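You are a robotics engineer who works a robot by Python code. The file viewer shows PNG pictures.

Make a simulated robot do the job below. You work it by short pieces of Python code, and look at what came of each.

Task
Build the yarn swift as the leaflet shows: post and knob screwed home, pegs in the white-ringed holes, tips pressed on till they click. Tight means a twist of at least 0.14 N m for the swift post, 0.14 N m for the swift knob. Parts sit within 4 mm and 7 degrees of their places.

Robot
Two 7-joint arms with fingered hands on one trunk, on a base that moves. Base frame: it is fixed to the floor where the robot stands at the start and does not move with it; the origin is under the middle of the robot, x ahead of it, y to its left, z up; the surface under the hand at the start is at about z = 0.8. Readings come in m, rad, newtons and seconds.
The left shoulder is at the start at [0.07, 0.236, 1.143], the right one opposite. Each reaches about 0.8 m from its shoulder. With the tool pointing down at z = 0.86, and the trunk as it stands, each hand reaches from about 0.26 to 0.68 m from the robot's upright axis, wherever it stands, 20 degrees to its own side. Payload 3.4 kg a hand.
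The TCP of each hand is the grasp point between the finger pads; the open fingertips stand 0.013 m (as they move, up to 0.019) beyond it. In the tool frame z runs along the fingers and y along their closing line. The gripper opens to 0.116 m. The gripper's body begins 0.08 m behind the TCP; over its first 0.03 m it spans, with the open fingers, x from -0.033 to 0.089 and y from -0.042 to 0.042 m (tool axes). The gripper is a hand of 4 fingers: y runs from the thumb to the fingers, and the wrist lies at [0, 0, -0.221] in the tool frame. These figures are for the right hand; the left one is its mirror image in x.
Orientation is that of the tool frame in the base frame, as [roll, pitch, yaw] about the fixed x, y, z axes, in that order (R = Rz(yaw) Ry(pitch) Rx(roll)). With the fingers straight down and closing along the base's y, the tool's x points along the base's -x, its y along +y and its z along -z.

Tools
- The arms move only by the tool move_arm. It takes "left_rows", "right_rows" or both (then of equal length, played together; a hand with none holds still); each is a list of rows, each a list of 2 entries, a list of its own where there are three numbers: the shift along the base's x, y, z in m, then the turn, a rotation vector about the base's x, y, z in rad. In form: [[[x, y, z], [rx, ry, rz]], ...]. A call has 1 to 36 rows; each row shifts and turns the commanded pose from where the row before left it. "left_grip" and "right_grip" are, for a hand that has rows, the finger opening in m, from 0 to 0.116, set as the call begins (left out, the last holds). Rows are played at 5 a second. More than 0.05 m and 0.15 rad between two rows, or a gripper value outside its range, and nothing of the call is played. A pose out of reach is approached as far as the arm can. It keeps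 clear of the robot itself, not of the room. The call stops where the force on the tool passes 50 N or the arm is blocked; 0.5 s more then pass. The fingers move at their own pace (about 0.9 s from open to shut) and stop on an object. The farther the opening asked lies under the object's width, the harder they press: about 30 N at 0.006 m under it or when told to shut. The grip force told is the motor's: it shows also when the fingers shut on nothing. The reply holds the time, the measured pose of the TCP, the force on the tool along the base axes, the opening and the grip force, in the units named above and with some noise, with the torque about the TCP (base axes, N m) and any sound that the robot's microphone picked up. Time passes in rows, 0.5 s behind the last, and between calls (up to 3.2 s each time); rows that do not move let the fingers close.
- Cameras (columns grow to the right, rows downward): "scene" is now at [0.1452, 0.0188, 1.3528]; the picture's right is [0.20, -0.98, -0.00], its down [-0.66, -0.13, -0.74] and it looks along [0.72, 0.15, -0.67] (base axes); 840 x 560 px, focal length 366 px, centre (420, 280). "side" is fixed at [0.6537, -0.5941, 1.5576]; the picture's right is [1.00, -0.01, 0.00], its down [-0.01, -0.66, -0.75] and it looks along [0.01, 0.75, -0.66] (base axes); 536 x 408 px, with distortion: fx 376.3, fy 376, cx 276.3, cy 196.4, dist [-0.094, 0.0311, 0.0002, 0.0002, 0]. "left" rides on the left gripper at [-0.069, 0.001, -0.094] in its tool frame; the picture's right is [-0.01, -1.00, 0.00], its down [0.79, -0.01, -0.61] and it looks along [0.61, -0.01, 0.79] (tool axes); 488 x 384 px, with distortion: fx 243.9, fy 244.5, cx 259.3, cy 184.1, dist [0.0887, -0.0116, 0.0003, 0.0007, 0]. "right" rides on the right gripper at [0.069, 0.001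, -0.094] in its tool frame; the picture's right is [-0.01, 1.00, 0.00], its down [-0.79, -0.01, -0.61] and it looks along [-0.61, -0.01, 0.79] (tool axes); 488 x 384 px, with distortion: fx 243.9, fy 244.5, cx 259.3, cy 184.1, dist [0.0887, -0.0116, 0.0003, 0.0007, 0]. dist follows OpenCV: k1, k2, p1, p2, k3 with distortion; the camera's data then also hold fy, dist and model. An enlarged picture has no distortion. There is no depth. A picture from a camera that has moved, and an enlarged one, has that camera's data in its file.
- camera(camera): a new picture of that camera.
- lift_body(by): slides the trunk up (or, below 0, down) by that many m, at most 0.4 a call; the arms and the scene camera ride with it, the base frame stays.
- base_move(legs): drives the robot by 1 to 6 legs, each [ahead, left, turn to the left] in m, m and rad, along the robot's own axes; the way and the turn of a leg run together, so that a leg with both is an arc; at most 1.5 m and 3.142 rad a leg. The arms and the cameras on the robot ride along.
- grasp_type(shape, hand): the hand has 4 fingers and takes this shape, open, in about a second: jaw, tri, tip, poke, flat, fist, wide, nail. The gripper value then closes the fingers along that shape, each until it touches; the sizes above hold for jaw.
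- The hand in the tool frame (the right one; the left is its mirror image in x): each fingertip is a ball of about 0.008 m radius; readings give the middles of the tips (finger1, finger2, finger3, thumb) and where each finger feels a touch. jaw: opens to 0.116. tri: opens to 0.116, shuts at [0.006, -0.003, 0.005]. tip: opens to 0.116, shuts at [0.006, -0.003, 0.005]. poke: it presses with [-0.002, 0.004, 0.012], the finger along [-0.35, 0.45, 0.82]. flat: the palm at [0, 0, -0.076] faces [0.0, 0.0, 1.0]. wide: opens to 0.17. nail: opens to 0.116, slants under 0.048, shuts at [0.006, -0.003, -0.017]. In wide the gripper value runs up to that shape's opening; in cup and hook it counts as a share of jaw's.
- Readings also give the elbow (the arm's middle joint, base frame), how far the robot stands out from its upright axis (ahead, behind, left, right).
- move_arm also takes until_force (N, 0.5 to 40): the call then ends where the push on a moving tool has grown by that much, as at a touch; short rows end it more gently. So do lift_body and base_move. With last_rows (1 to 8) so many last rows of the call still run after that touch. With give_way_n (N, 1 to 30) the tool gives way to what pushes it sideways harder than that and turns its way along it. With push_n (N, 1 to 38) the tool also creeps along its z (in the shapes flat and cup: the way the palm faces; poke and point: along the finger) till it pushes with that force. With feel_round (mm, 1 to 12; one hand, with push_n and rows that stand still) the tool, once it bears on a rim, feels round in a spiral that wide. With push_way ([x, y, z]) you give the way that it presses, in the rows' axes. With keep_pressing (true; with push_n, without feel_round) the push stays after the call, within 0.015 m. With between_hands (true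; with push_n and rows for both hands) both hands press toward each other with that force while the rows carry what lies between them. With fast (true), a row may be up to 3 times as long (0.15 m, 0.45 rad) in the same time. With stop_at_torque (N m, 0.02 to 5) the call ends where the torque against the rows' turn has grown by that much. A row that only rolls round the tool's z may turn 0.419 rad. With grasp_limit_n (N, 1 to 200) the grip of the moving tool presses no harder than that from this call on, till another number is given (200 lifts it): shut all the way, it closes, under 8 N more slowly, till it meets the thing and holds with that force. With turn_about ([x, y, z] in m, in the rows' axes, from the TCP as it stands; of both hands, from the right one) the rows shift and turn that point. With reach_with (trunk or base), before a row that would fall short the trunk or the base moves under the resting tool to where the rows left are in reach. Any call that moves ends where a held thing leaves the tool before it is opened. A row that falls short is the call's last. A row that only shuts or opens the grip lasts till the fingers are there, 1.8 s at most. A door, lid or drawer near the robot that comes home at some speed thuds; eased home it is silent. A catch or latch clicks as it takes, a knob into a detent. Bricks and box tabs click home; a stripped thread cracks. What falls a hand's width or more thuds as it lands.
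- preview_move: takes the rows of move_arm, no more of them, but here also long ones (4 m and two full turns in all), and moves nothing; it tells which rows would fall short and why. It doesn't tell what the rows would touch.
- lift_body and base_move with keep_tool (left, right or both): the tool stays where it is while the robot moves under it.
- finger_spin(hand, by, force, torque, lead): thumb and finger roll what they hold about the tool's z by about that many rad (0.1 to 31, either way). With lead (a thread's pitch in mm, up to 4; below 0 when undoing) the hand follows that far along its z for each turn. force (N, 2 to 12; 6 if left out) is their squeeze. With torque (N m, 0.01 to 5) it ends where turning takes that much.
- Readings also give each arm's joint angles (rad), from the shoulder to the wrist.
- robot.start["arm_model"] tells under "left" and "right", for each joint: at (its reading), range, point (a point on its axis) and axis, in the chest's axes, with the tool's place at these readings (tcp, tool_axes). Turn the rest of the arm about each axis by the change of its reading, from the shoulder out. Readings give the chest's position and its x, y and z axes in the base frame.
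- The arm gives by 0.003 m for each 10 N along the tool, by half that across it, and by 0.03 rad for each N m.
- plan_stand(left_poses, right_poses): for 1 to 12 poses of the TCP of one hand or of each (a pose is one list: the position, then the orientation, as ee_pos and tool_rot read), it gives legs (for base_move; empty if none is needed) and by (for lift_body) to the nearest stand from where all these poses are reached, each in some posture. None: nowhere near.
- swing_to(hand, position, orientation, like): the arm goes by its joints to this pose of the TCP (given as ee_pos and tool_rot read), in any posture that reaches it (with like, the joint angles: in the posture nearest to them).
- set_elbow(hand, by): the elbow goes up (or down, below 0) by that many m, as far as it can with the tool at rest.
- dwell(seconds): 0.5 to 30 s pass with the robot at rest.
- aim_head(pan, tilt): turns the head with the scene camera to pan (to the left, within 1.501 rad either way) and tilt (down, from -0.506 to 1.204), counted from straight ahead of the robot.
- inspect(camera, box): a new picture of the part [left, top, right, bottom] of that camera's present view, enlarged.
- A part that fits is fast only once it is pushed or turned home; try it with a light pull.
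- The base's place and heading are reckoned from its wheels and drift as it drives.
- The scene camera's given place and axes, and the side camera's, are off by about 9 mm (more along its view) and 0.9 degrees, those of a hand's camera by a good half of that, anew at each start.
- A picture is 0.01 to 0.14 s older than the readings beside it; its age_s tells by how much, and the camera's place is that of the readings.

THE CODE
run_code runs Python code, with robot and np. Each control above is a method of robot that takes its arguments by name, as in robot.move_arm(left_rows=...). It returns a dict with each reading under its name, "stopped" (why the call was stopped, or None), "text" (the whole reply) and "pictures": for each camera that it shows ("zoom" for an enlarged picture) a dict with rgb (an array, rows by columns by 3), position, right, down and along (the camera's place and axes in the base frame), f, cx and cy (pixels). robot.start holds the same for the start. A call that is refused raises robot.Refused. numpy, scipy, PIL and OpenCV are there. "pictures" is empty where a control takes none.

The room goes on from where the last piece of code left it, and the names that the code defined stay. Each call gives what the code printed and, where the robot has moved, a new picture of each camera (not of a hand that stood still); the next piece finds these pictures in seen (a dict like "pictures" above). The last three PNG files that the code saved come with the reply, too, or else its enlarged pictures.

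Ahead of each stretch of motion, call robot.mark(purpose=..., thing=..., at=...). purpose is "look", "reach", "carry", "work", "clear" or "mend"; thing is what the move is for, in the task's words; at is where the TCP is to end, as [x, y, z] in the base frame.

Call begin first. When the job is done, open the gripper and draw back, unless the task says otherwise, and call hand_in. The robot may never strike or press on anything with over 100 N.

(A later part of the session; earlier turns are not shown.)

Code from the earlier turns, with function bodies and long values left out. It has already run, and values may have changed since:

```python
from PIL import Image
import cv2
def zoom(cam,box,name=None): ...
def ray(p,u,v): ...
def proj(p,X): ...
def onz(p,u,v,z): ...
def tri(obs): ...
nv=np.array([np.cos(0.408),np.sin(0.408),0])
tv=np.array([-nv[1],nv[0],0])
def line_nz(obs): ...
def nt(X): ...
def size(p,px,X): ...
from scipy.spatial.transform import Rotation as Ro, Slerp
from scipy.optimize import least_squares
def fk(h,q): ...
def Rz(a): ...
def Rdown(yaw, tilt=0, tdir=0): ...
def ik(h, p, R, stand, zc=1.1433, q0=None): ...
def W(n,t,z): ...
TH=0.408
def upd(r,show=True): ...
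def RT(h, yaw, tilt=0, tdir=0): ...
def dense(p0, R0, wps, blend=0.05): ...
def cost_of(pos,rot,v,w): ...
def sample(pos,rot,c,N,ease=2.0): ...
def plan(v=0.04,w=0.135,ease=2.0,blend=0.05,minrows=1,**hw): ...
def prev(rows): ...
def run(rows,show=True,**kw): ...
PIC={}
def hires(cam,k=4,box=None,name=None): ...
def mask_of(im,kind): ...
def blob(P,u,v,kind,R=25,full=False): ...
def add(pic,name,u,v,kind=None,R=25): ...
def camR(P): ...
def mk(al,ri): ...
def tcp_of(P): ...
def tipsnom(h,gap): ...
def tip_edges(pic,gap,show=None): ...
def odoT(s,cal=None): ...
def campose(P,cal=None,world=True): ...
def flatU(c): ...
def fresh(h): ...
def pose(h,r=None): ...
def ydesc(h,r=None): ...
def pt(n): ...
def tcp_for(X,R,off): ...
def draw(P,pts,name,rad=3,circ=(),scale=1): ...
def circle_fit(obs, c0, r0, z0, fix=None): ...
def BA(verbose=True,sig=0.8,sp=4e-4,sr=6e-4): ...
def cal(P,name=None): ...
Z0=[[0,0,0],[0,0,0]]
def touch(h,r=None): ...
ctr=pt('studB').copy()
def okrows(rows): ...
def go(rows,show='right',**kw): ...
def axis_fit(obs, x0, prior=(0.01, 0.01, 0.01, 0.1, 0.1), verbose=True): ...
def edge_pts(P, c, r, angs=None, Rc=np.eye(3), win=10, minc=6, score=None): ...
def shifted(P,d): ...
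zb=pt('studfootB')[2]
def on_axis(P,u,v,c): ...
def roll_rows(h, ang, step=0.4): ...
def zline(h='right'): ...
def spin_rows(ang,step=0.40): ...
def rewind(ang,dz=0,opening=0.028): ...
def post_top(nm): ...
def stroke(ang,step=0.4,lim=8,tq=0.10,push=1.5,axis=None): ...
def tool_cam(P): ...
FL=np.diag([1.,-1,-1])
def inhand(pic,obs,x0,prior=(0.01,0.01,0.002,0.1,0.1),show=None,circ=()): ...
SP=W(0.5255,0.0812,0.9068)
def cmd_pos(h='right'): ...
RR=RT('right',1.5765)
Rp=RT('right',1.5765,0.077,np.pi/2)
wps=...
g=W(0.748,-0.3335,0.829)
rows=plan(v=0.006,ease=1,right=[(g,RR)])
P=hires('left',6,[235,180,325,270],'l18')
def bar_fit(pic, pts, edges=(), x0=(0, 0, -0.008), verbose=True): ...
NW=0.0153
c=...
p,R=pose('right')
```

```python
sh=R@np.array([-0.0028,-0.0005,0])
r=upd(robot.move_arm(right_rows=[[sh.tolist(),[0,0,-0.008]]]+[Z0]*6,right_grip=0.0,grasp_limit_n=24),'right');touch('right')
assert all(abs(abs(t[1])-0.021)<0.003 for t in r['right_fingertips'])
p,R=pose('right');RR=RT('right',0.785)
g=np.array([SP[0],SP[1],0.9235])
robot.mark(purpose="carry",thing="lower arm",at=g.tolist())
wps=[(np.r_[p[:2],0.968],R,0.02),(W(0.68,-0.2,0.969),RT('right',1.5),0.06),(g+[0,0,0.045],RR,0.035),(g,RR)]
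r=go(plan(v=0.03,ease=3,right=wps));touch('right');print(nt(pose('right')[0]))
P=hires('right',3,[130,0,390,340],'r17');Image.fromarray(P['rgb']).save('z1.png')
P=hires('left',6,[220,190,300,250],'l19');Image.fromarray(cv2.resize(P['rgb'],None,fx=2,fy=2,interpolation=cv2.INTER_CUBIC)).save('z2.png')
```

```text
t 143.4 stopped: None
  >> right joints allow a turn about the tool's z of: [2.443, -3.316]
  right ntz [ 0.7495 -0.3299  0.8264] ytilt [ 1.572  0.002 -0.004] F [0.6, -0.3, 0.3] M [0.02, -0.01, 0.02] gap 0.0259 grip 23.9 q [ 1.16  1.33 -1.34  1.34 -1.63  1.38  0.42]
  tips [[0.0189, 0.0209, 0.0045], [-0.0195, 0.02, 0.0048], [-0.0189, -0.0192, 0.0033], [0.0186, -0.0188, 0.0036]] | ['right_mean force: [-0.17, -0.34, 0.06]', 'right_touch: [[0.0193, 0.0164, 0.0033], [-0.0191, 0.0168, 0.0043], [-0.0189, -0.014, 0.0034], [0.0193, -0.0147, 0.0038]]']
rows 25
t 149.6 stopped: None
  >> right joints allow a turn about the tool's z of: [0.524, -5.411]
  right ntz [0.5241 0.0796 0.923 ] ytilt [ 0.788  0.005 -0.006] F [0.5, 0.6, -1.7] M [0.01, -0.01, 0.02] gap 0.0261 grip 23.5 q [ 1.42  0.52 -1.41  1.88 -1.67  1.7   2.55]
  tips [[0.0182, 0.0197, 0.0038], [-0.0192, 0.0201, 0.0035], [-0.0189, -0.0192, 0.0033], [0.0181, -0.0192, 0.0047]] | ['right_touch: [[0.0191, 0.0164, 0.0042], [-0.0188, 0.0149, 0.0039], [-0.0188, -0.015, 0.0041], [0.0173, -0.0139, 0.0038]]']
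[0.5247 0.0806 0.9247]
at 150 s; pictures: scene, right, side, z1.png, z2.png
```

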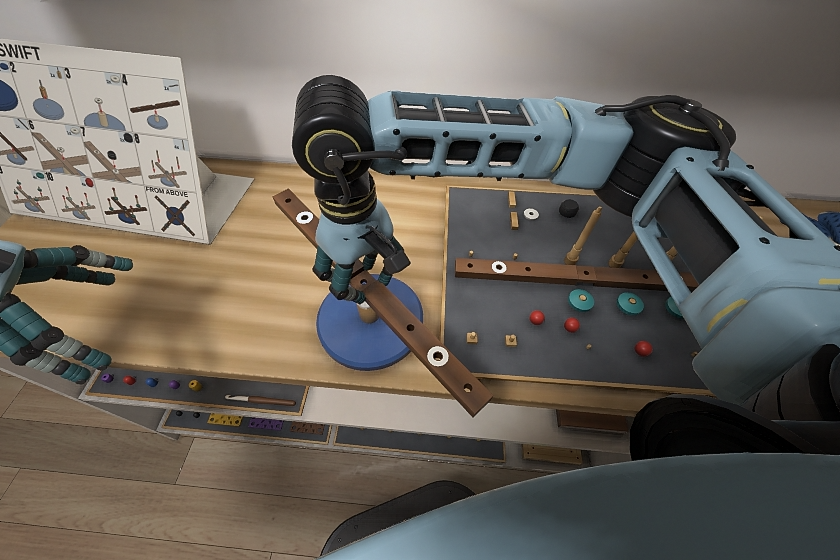

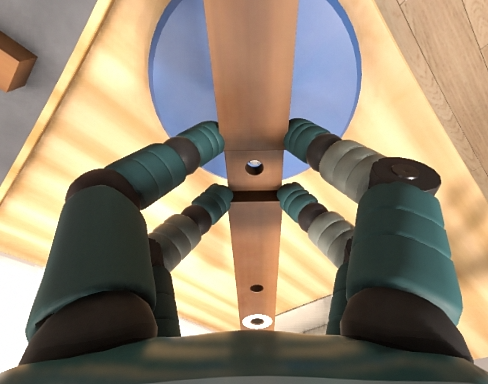

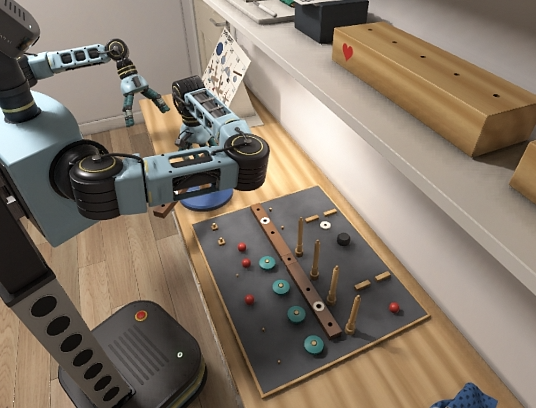

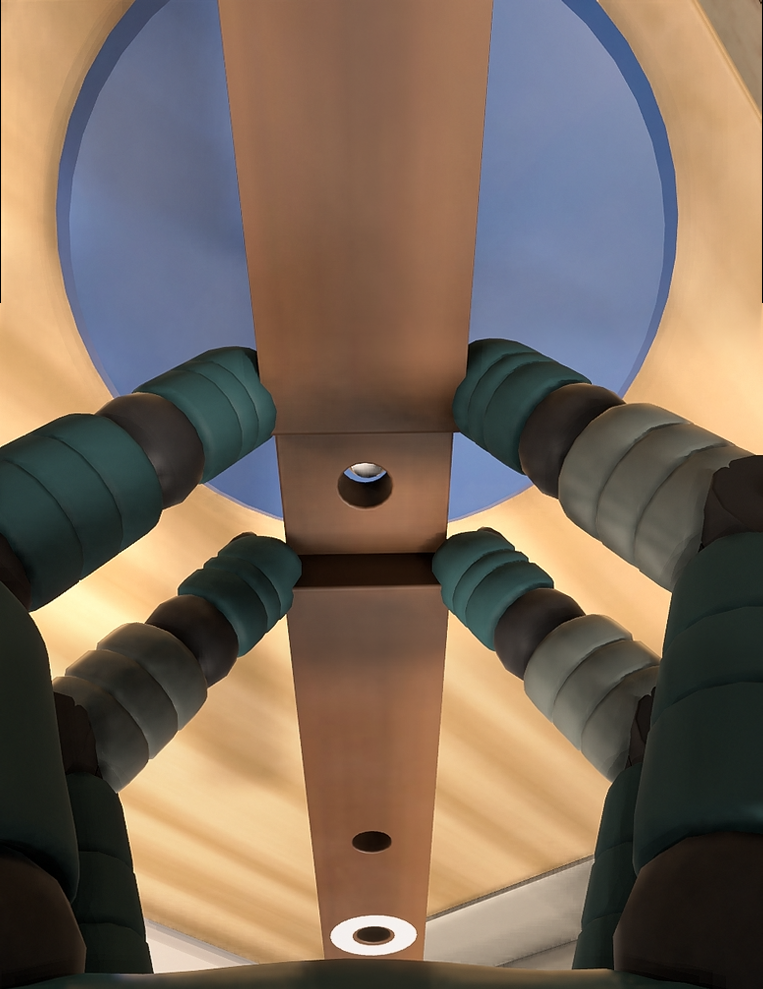

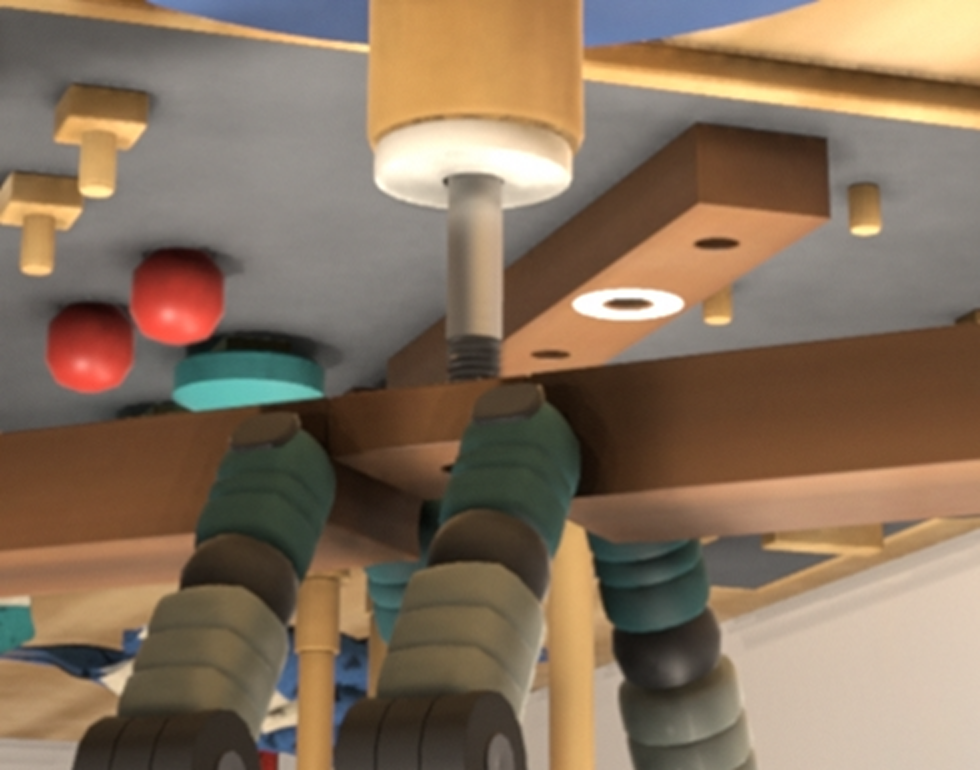

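```python
c,Rb=bar_fit('r17',[((NW,.015,0),(266,434)),((NW,-.015,0),(464,432)),((-NW,.015,0),(287,587)),((-NW,-.015,0),(447,584)),((0,0,-.009),(365,485.5)),((-.1,0,0),(372,842)),((-.15,0,0),(374,935))],[(.015,0,(219,2)),(-.015,0,(492,2))])
p,R=tcp_of(PIC['r17']);P=cal('r17')
def base_in(P,win=8):
    e=edge_pts(P,[ctr[0],ctr[1],zb-0.005],0.085,win=win,minc=12,score=lambda im:im[...,2]-im[...,0])
    e=[q for q in e if abs(np.linalg.norm((onz(P,*q,zb-0.005)-ctr)[:2])-0.085)<0.002]
    return axis_fit([(P,'c',0,0.085,e)],[ctr[0],ctr[1],zb-0.005],prior=(.01,.01,.001,1e-5,1e-5))
xb=base_in(P)
hb=p+R@(c+Rb@np.array([0,0,-0.018]));print('hole bottom',nt(hb),'bar up',nt(R@Rb[:,2]))
print('spindle far edge',nt(onz(P,365,477,0.9052)), 'cmd',nt(cmd_pos()),nt(p))
```

```text
bar top centre in tool [-0.0012  0.0007  0.0008] rot (flipped frame) [ 0.0085  0.0074 -0.005 ] res px 3.8
 fit ntz [0.5249 0.0821 0.8175] tilt n,t [0. 0.] +- [0.1 0.1 0.1 0.  0. ] res mm 0.29
hole bottom [0.5252 0.0819 0.9059] bar up [-0.012   0.0035  0.9999]
spindle far edge [0.5285 0.085  0.9052] cmd [0.5244 0.0809 0.9239] [0.5247 0.0806 0.9247]
at 150 s; pictures: scene, side
```

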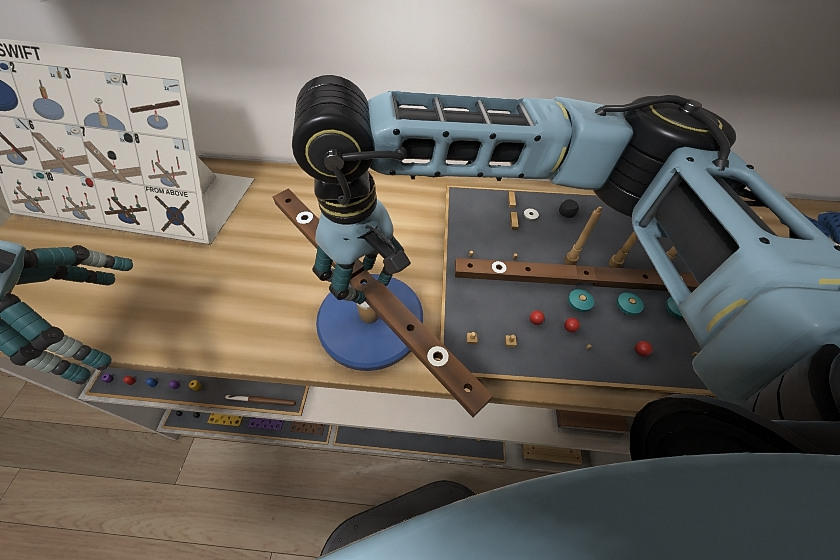

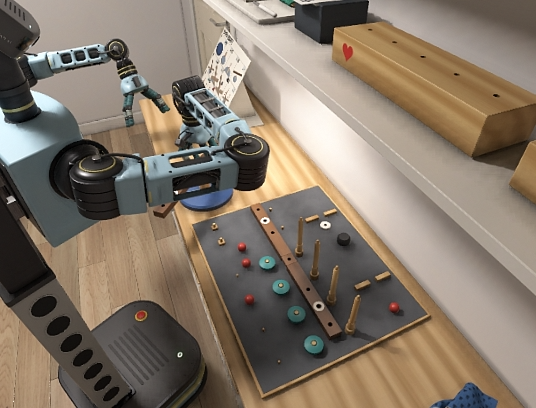

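```python
rows={'right_rows':[[[0,0,-0.002],[0,0,0]]]*2+[[[0,0,-0.0045],[0,0,0]]]*8}
r=run(rows,'right',until_force=5);touch('right');print(nt(pose('right')[0]))
P=hires('right',3,[130,60,390,340],'r18');Image.fromarray(P['rgb']).save('z1.png')
P=hires('left',6,[220,180,300,240],'l20');Image.fromarray(cv2.resize(P['rgb'][::-1,::-1],None,fx=2,fy=2,interpolation=cv2.INTER_CUBIC)).save('z2.png')
```

```text
t 152.3 stopped: stopped in row 10 (right hand): the force on the tool changed by as much as was asked; the commanded pose now lies on the row's line, as far along as the tool got
  >> right joints allow a turn about the tool's z of: [0.524, -5.411] | stopped in row 10 (right hand): the force on the tool changed by as much as was asked; the commanded pose now lies on the row's line, as far along as the tool got
  right ntz [0.5242 0.0803 0.8899] ytilt [ 0.788  0.003 -0.005] F [1.1, -0.1, -0.4] M [-0.02, 0.0, -0.01] gap 0.0266 grip 24.9 q [ 1.37  0.51 -1.45  1.87 -1.74  1.64  2.54]
  tips [[0.0182, 0.0197, 0.0038], [-0.0192, 0.0201, 0.0035], [-0.0194, -0.0202, 0.0039], [0.0191, -0.0187, 0.0042]] | ['right_touch: [[0.0194, 0.0147, 0.0048], [-0.018, 0.0142, 0.0041], [-0.0188, -0.0143, 0.0034], [0.0194, -0.0156, 0.0045]]']
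[0.525  0.0804 0.8904]
at 152 s; pictures: scene, right, side, z1.png, z2.png
```

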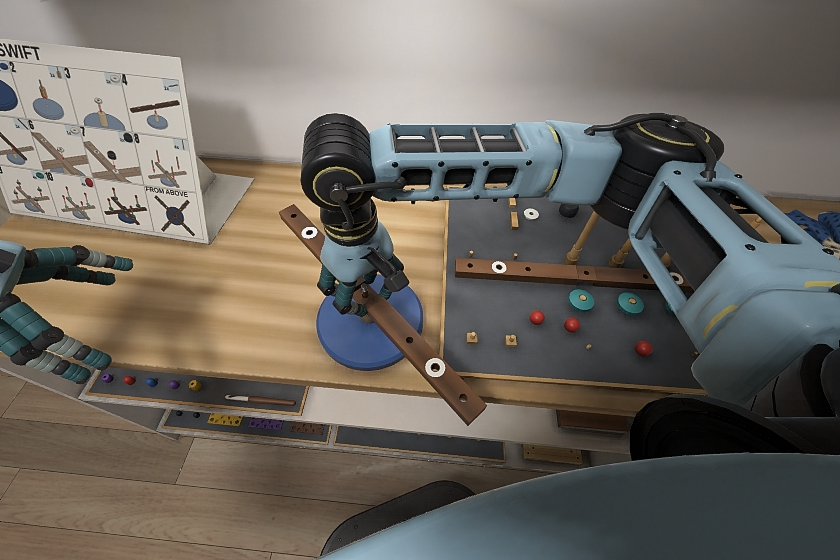

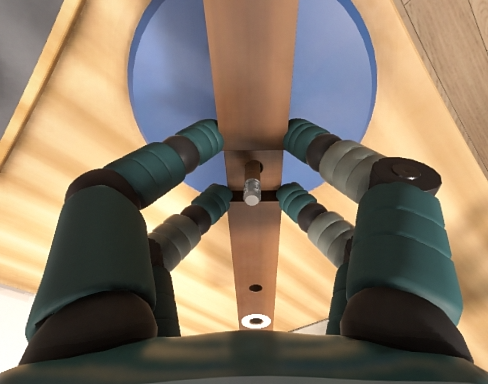

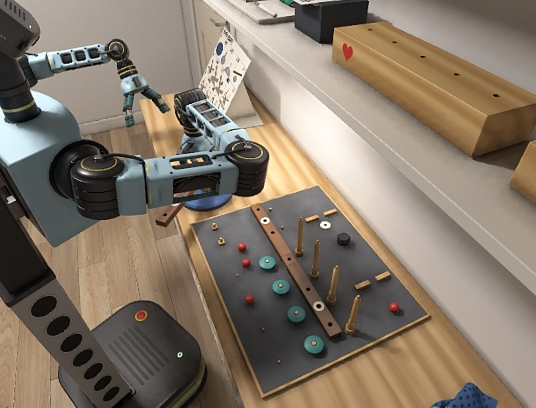

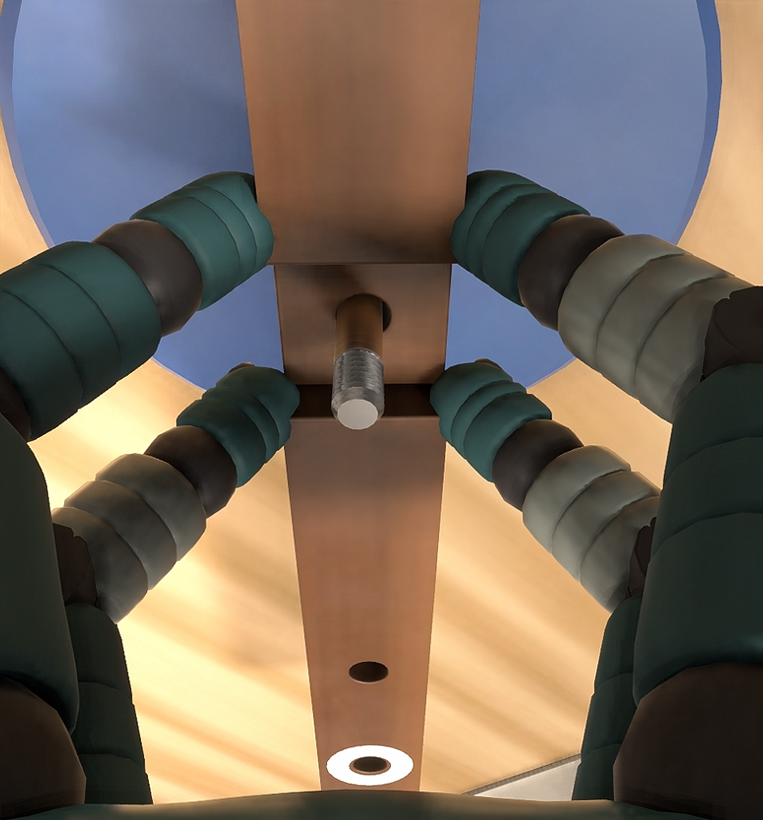

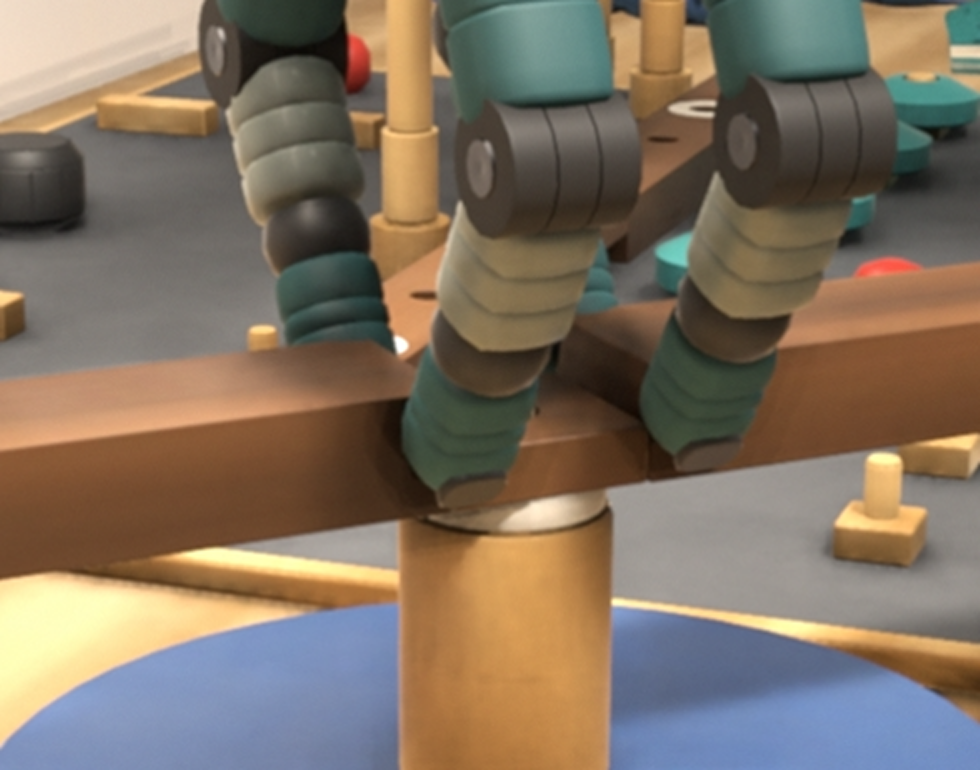

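```python
p,R=pose('right');U1,U7=pt('U1'),pt('U7');du=(U1-U7)/np.linalg.norm(U1-U7);yawU=np.arctan2(du@tv,du@nv);print(yawU)
RR=RT('right',yawU);g=pt('U4')+du*0.062;g[2]=0.8225;print(nt(g))
robot.mark(purpose="clear",thing="lower arm",at=(p+[0,0,0.05]).tolist())
wps=[(p+[0,0,0.055],R,0.025),(W(0.61,-0.12,0.93),RR,0.06),(g+W(0,0.002,0.06),RR,0.04),(g+[0,0,0.004],RR)]
rows=plan(v=0.03,right=wps);rows['right_rows']=[Z0,Z0]+rows['right_rows']
robot.mark(purpose="reach",thing="upper arm",at=g.tolist())
r=go(rows,right_grip=0.044);print(nt(pose('right')[0]))
P=hires('right',3,[130,0,390,340],'r19');Image.fromarray(P['rgb']).save('z1.png')
P=hires('scene',3,[260,190,500,430],'h9');Image.fromarray(P['rgb']).save('z2.png')
```

```text
1.5590165618619598
[ 0.632  -0.2178  0.8225]
rows 19
t 157.9 stopped: None
  >> right joints allow a turn about the tool's z of: [1.92, -3.84]
  right ntz [ 0.6328 -0.2172  0.8263] ytilt [ 1.558 -0.001 -0.001] F [-0.4, 0.4, 0.6] M [0.01, -0.02, 0.01] gap 0.0447 grip 0.0 q [ 1.13  1.44 -1.4   1.99 -1.74  1.34  0.99]
[ 0.6332 -0.2165  0.8257]
at 158 s; pictures: scene, right, side, z1.png, z2.png
```

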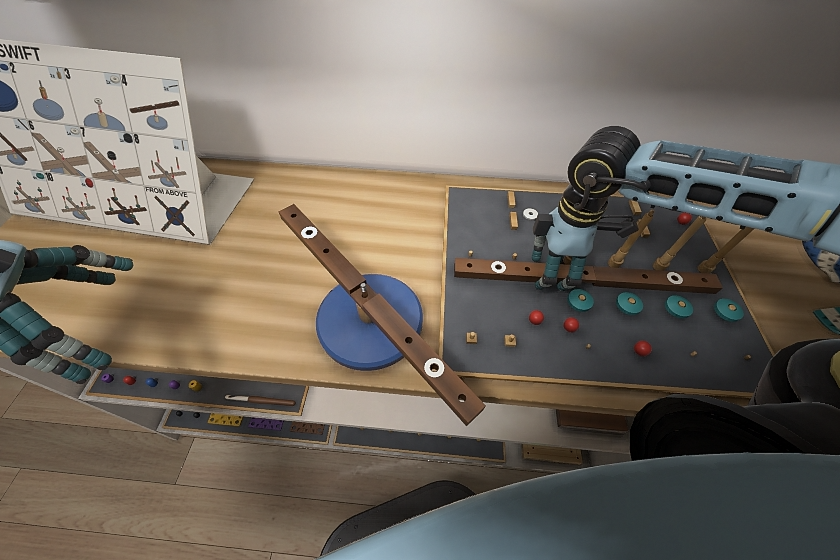

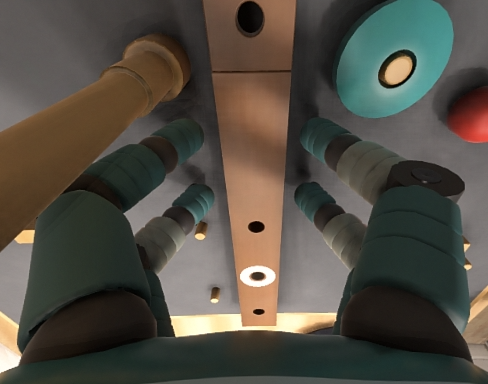

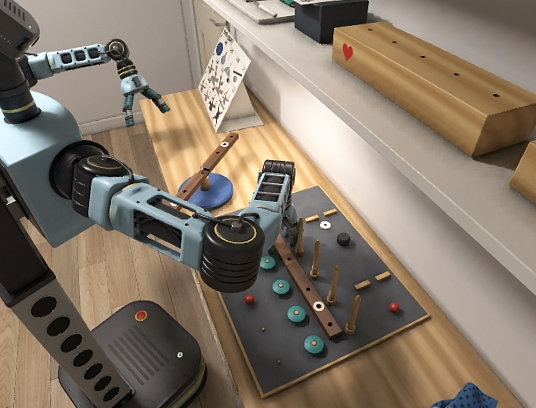

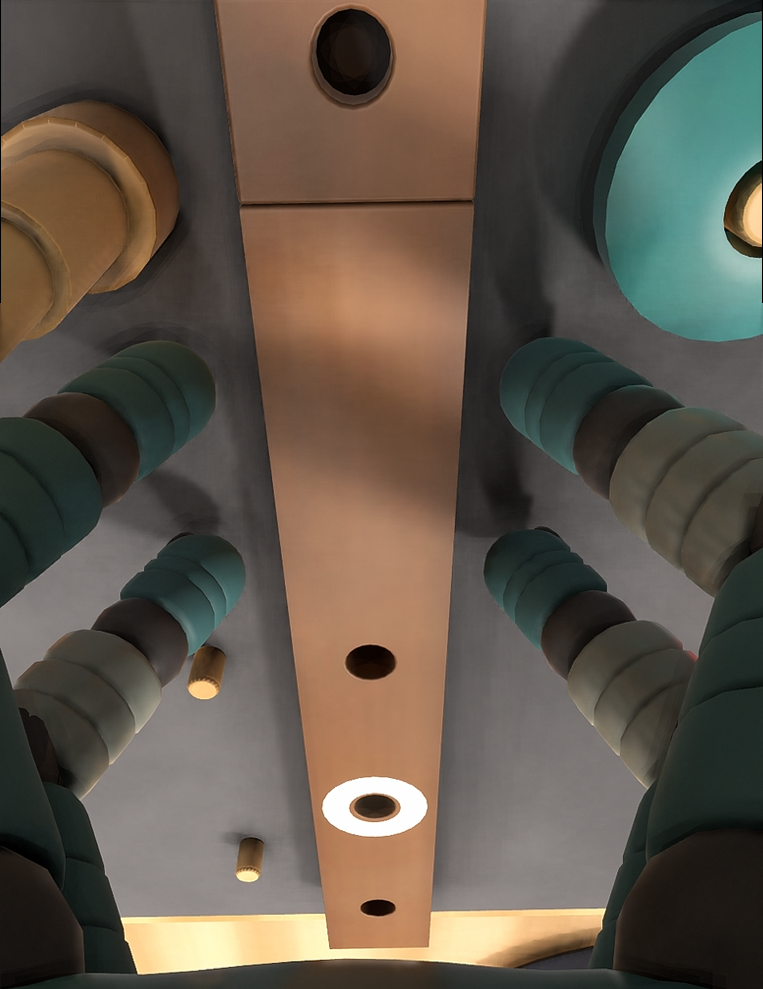

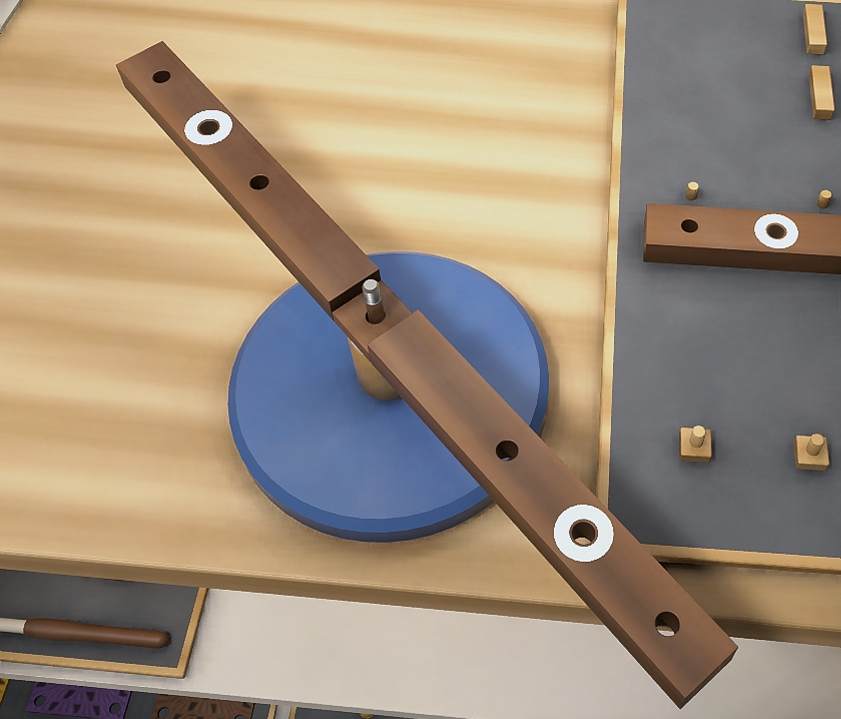

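```python
def ubar(pic,uvs,edges):
    return bar_fit(pic,[((0,0,0),uvs[0]),((-.1,0,0),uvs[1]),((-.15,0,0),uvs[2]),((-.2,0,0),uvs[3])],edges,x0=(0.062,0,0))
c,Rb=ubar('r19',[(353,55),(371,662),(375,806),(378,908)],[(.015,0,(241,205)),(-.015,0,(474,202)),(.015,0,(329,947)),(-.015,0,(429,946))])
p,R=pose('right');sh=R@np.array([0,c[1],0])+[0,0,0.8218-p[2]]
r=upd(robot.move_arm(right_rows=[[(sh/2).tolist(),[0,0,0]]]*2+[Z0]*6,right_grip=0.0,grasp_limit_n=20),'right');touch('right')
p,R=pose('right')
robot.mark(purpose="carry",thing="upper arm",at=W(0.482,0.125,0.93).tolist())
r=go(plan(v=0.009,ease=2,right=[(p+[0,0,0.028],R)]));touch('right');print(nt(pose('right')[0]))
P=hires('right',3,[130,0,390,340],'r20');Image.fromarray(P['rgb']).save('z1.png')
```

```text
bar top centre in tool [0.063  0.0005 0.0018] rot (flipped frame) [-0.0142  0.0059  0.0037] res px 1.3
t 159.5 stopped: None
  >> right joints allow a turn about the tool's z of: [1.92, -3.84]
  right ntz [ 0.6307 -0.2175  0.8211] ytilt [ 1.558 -0.001  0.001] F [0.6, 1.1, 0.4] M [0.05, 0.03, 0.05] gap 0.0274 grip 20.2 q [ 1.12  1.45 -1.41  1.99 -1.74  1.33  0.99]
  tips [[0.019, 0.0201, 0.0049], [-0.0189, 0.0202, 0.0044], [-0.019, -0.0196, 0.004], [0.0193, -0.0205, 0.0039]] | ['right_mean force: [-0.09, 0.24, 0.29]', 'right_touch: [[0.0194, 0.0142, 0.0043], [-0.0193, 0.0145, 0.0037], [-0.0191, -0.0147, 0.0043], [0.0195, -0.0152, 0.0047]]']
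rows 6
t 161.1 stopped: None
  >> right joints allow a turn about the tool's z of: [1.92, -3.84]
  right ntz [ 0.6303 -0.2182  0.8507] ytilt [1.558 0.001 0.001] F [-0.2, 0.2, -1.4] M [0.06, 0.02, 0.0] gap 0.0274 grip 19.7 q [ 1.16  1.48 -1.37  2.02 -1.7   1.4   0.99]
  tips [[0.019, 0.0201, 0.0049], [-0.0189, 0.0202, 0.0044], [-0.019, -0.0196, 0.004], [0.0193, -0.0205, 0.0039]] | ['right_touch: [[0.0189, 0.0145, 0.0035], [-0.0188, 0.015, 0.0034], [-0.0184, -0.0156, 0.004], [0.0188, -0.0147, 0.0038]]']
[ 0.6299 -0.2172  0.8493]
at 161 s; pictures: scene, right, side, z1.png
```

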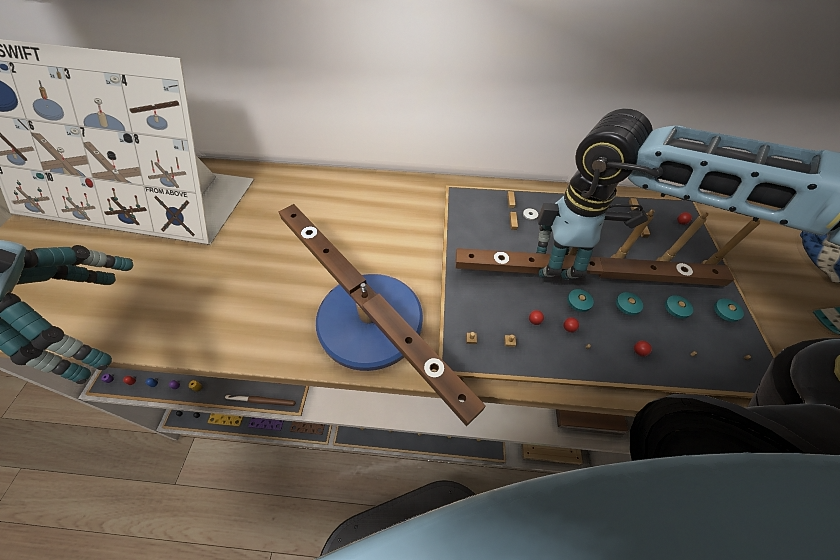

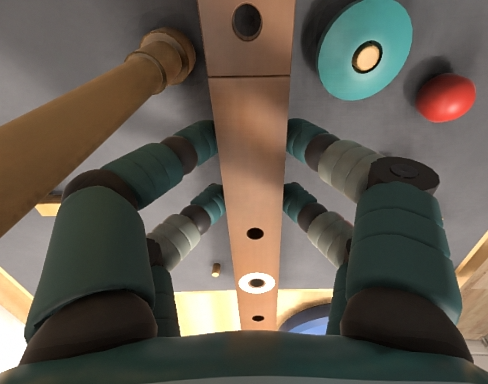

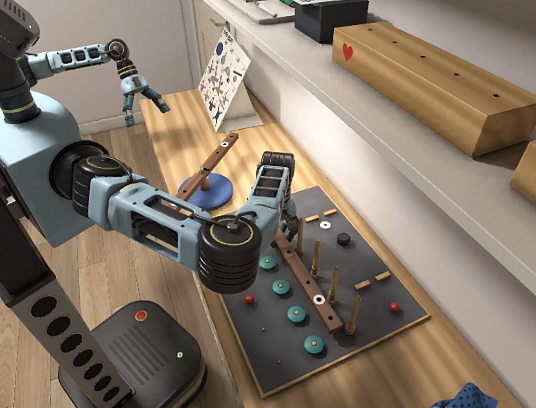

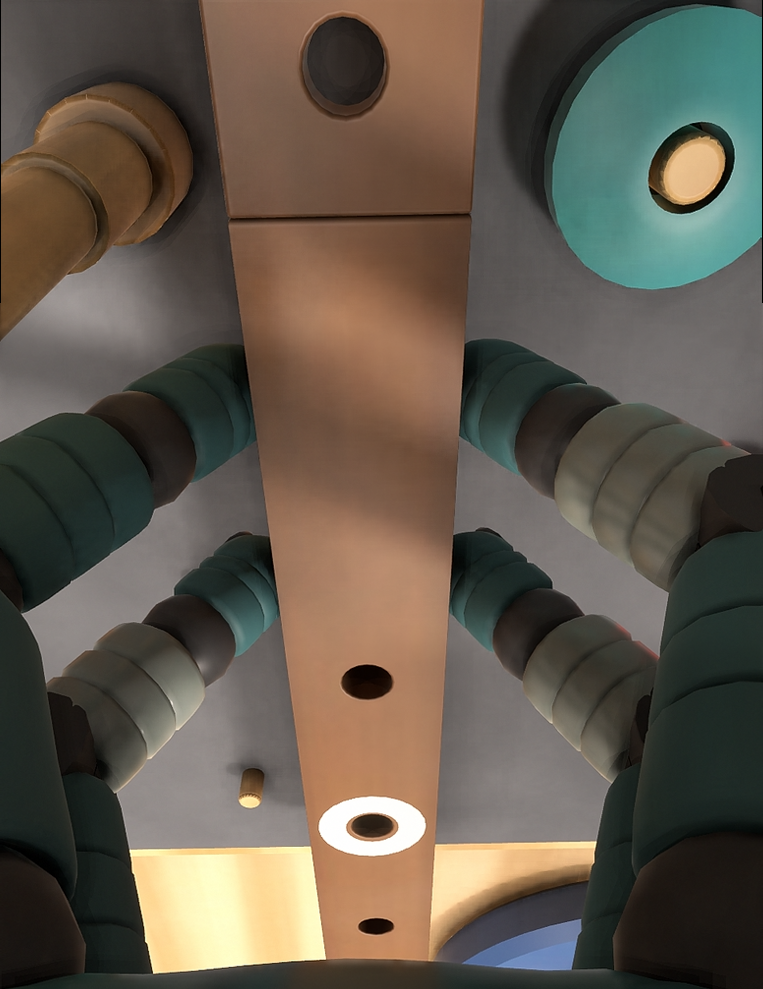

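```python
c,Rb=ubar('r20',[(345,64),(367,682),(372,826),(376,926)],[(.015,0,(229,218)),(-.015,0,(471,214)),(.015,0,(326,955)),(-.015,0,(430,955))])
P=cal('h9');zl=0.8887
hl=[onz(P,*blob(PIC['h9'],u,v,k,R_),zl) for u,v,k,R_ in [(161,77,'dark',14),(208,127,'white',32),(584,533,'white',40),(259,182,'dark',16)]]
print([nt(x) for x in hl],np.linalg.norm(hl[1]-hl[2]),nt((hl[1]+hl[2])/2))
d=nt(hl[1]-hl[2]);yawL=np.arctan2(d[1],d[0]);print(yawL)
def bar_goal(c,Rb,yaw,top):
    Rw=Rz(TH+yaw+np.pi)   # bar X points to the camera side
    R=Rw@Rb.T;return np.array(top)-R@c,R
g,RR=bar_goal(c,Rb,yawL+np.pi/2,[SP[0],SP[1],0.923]);print(nt(g),nt(RR[:,2]))
p,R=pose('right')
wps=[(np.r_[p[:2],0.966]+W(-0.004,0.01,0),R,0.04),(W(0.59,-0.07,0.968),RT('right',1.85),0.06),(g+[0,0,0.035],RR,0.025),(g,RR)]
r=go(plan(v=0.025,ease=3,right=wps));touch('right');print(nt(pose('right')[0]))
P=hires('right',3,[130,0,390,340],'r21');Image.fromarray(P['rgb']).save('z1.png')
P=hires('scene',3,[260,190,500,430],'h10');Image.fromarray(P['rgb']).save('z2.png')
```

```text
bar top centre in tool [ 0.0626 -0.0003 -0.0029] rot (flipped frame) [-0.0235  0.0061  0.0057] res px 1.4
[array([0.6704, 0.223 , 0.8887]), array([0.6348, 0.1883, 0.8887]), array([ 0.4185, -0.0225,  0.8887]), array([0.5985, 0.1529, 0.8887])] 0.30202874125181955 [0.5266 0.0829 0.8887]
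0.7724692169285491
[0.4819 0.126  0.9197] [ 0.0212  0.012  -0.9997]
rows 23
t 167.0 stopped: None
  >> right joints allow a turn about the tool's z of: [1.92, -4.014]
  right ntz [0.4828 0.1261 0.9205] ytilt [2.34  0.02  0.009] F [-0.1, -0.1, -0.5] M [0.03, 0.05, -0.03] gap 0.0274 grip 20.4 q [ 1.43  0.33 -1.44  1.83 -1.7   1.68  1.13]
  tips [[0.0186, 0.0198, 0.0035], [-0.0189, 0.0202, 0.0044], [-0.019, -0.0196, 0.004], [0.0193, -0.0205, 0.0039]] | ['right_touch: [[0.0192, 0.0156, 0.0037], [-0.0191, 0.0156, 0.0036], [-0.0195, -0.0152, 0.0042], [0.0192, -0.0152, 0.0047]]']
[0.4819 0.1258 0.9206]
at 167 s; pictures: scene, right, side, z1.png, z2.png
```

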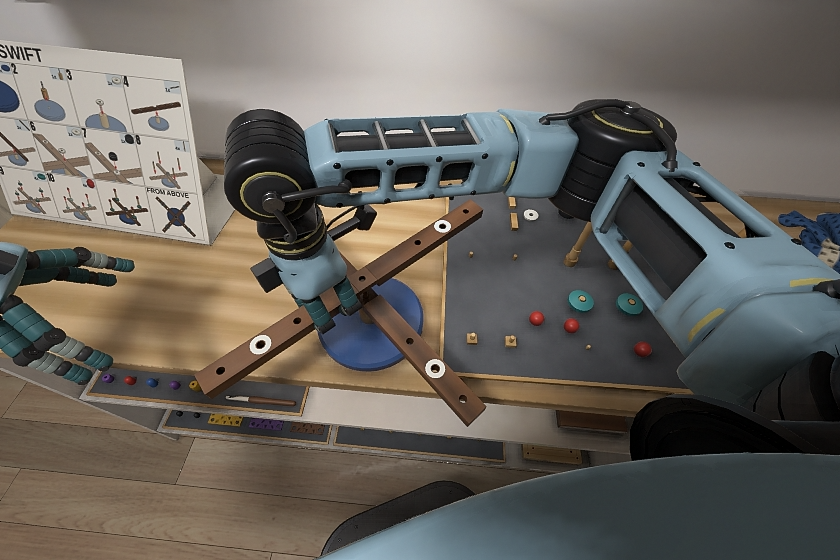

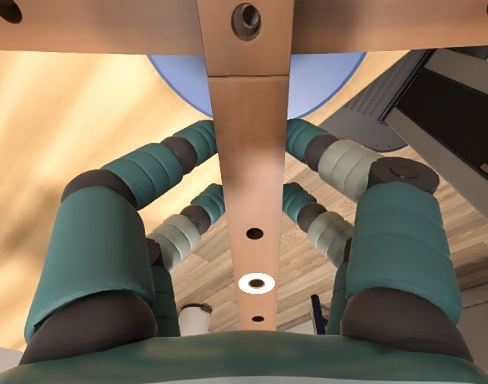

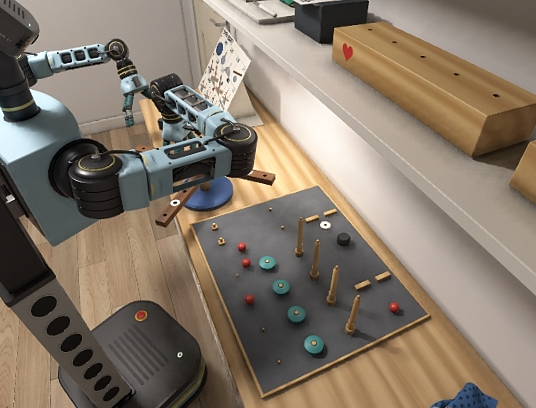

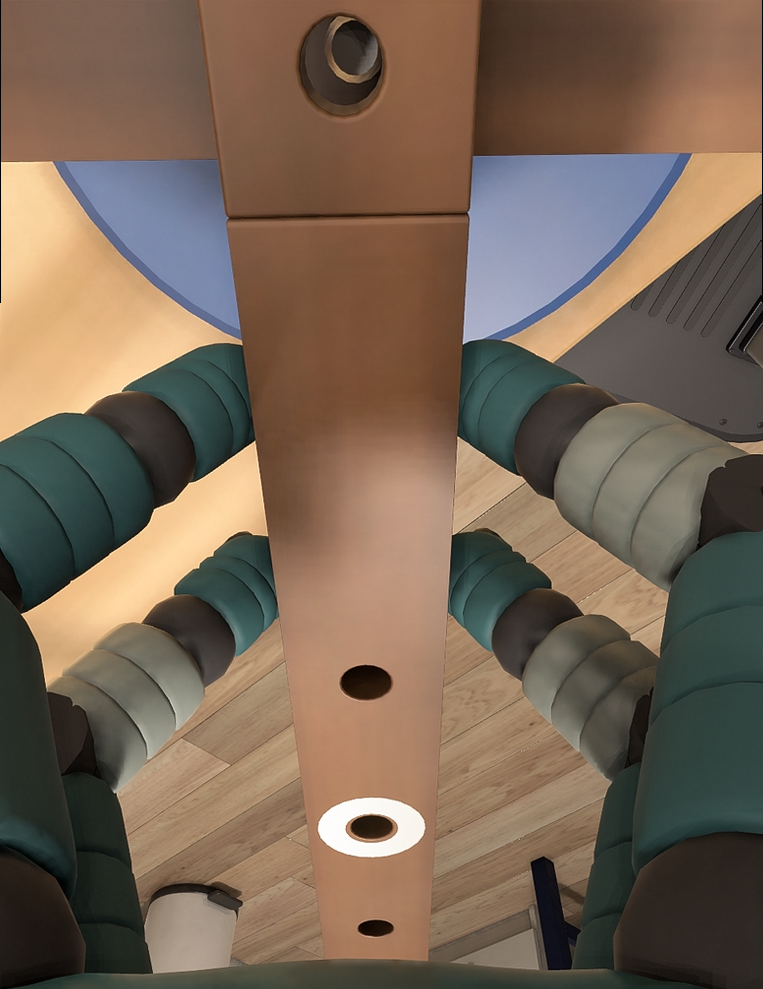

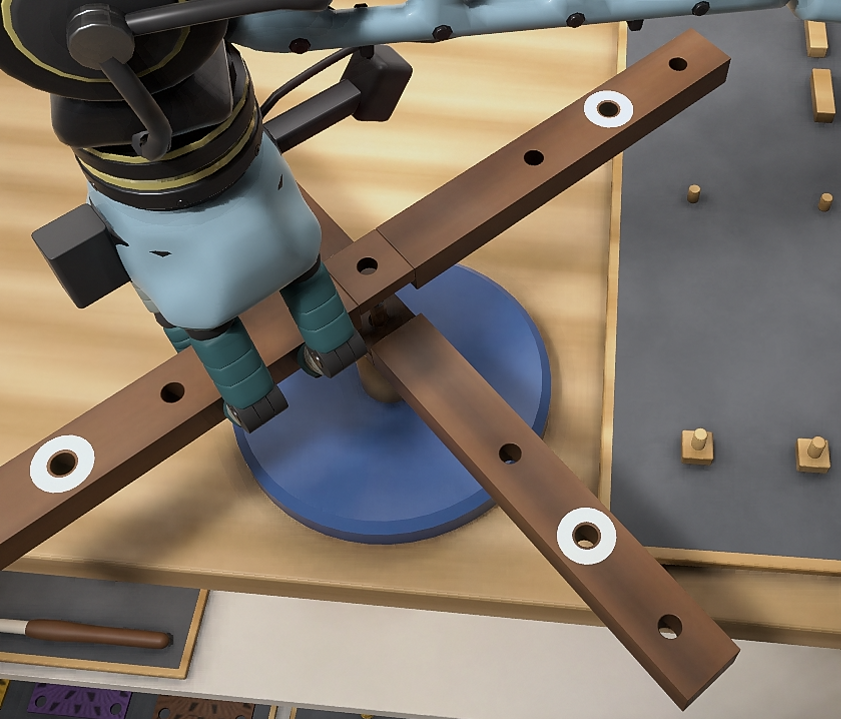

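```python
c,Rb=ubar('r21',[(343,64),(366,682),(372,828),(375.5,928)],[(.015,0,(227,218)),(-.015,0,(469,214)),(.015,0,(325,955)),(-.015,0,(429,955))])
p,R=tcp_of(PIC['r21']);P=cal('r21')
hb=p+R@(c+Rb@np.array([0,0,-0.009]));s_=onz(P,353,49,0.9068);print('hole',nt(hb),'spindle',nt(s_),'up',nt(R@Rb[:,2]))
d=nt(onz(P,2,161,zl)-onz(P,760,153,zl));yL=np.arctan2(d[1],d[0]);d=nt(-R@Rb[:,0]);yU=np.arctan2(d[1],d[0]);print(yL,yU,yU-yL-np.pi/2)
dx=s_-hb;dx[2]=0;print('shift',nt(dx),'cmd-meas',nt(cmd_pos()-p))
```

```text
bar top centre in tool [ 0.0625 -0.0006 -0.0026] rot (flipped frame) [-0.0036  0.0104  0.006 ] res px 1.2
hole [0.5259 0.0814 0.9144] spindle [0.5256 0.0806 0.9068] up [-0.0075 -0.0172  0.9998]
0.7711073560122047 2.3461063838431704 0.004202701036069012
shift [-0.0002 -0.0008  0.    ] cmd-meas [ 0.0007  0.0003 -0.0006]
at 167 s; pictures: scene, side
```

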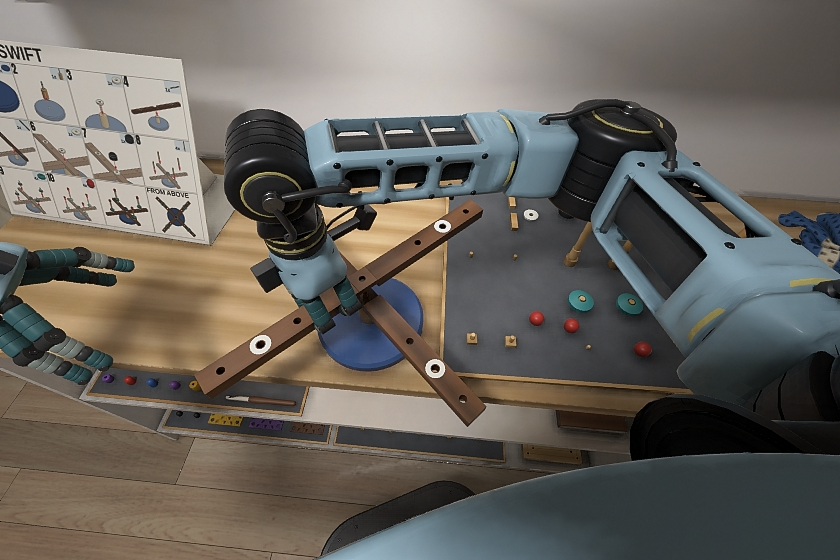

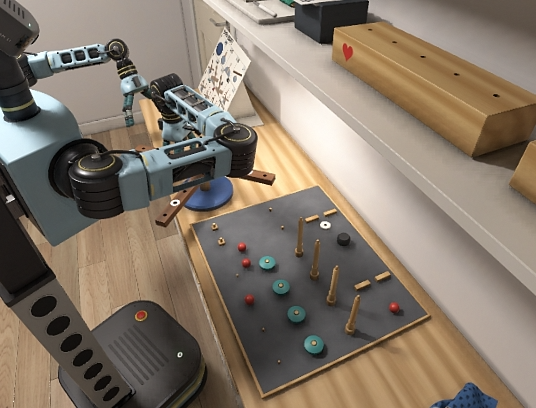

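```python
upv=W(-0.005,-0.012,1);rv=np.cross(upv,[0,0,1])+[0,0,-0.004]
rows={'right_rows':[[W(-0.0005,-0.0009,-0.002).tolist(),rv.tolist()]]+[[[0,0,-0.002],[0,0,0]]]*4+[[[0,0,-0.003],[0,0,0]]]*10}
r=run(rows,'right',until_force=3,turn_about=(hb-p).tolist());touch('right');print(nt(pose('right')[0]))
P=hires('right',3,[130,0,390,340],'r22');Image.fromarray(P['rgb']).save('z1.png')
P=hires('scene',6,[300,240,440,333],'h11');Image.fromarray(P['rgb']).save('z2.png')
```

```text
t 170.1 stopped: stopped in row 13 (right hand): the force on the tool changed by as much as was asked; the commanded pose now lies on the row's line, as far along as the tool got
  >> right joints allow a turn about the tool's z of: [1.92, -4.014] | stopped in row 13 (right hand): the force on the tool changed by as much as was asked; the commanded pose now lies on the row's line, as far along as the tool got
  right ntz [0.4816 0.1253 0.8942] ytilt [2.333 0.02  0.001] F [0.6, 0.9, -1.5] M [0.0, 0.02, 0.0] gap 0.0278 grip 20.4 q [ 1.39  0.33 -1.48  1.82 -1.75  1.64  1.13]
  tips [[0.0186, 0.0198, 0.0035], [-0.0189, 0.0202, 0.0044], [-0.019, -0.0196, 0.004], [0.018, -0.0213, 0.0041]] | ['right_touch: [[0.018, 0.0136, 0.0048], [-0.0198, 0.0152, 0.0041], [-0.0184, -0.0157, 0.0045], [0.0184, -0.0155, 0.004]]']
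[0.4813 0.1238 0.8943]
at 170 s; pictures: scene, right, side, z1.png, z2.png
```

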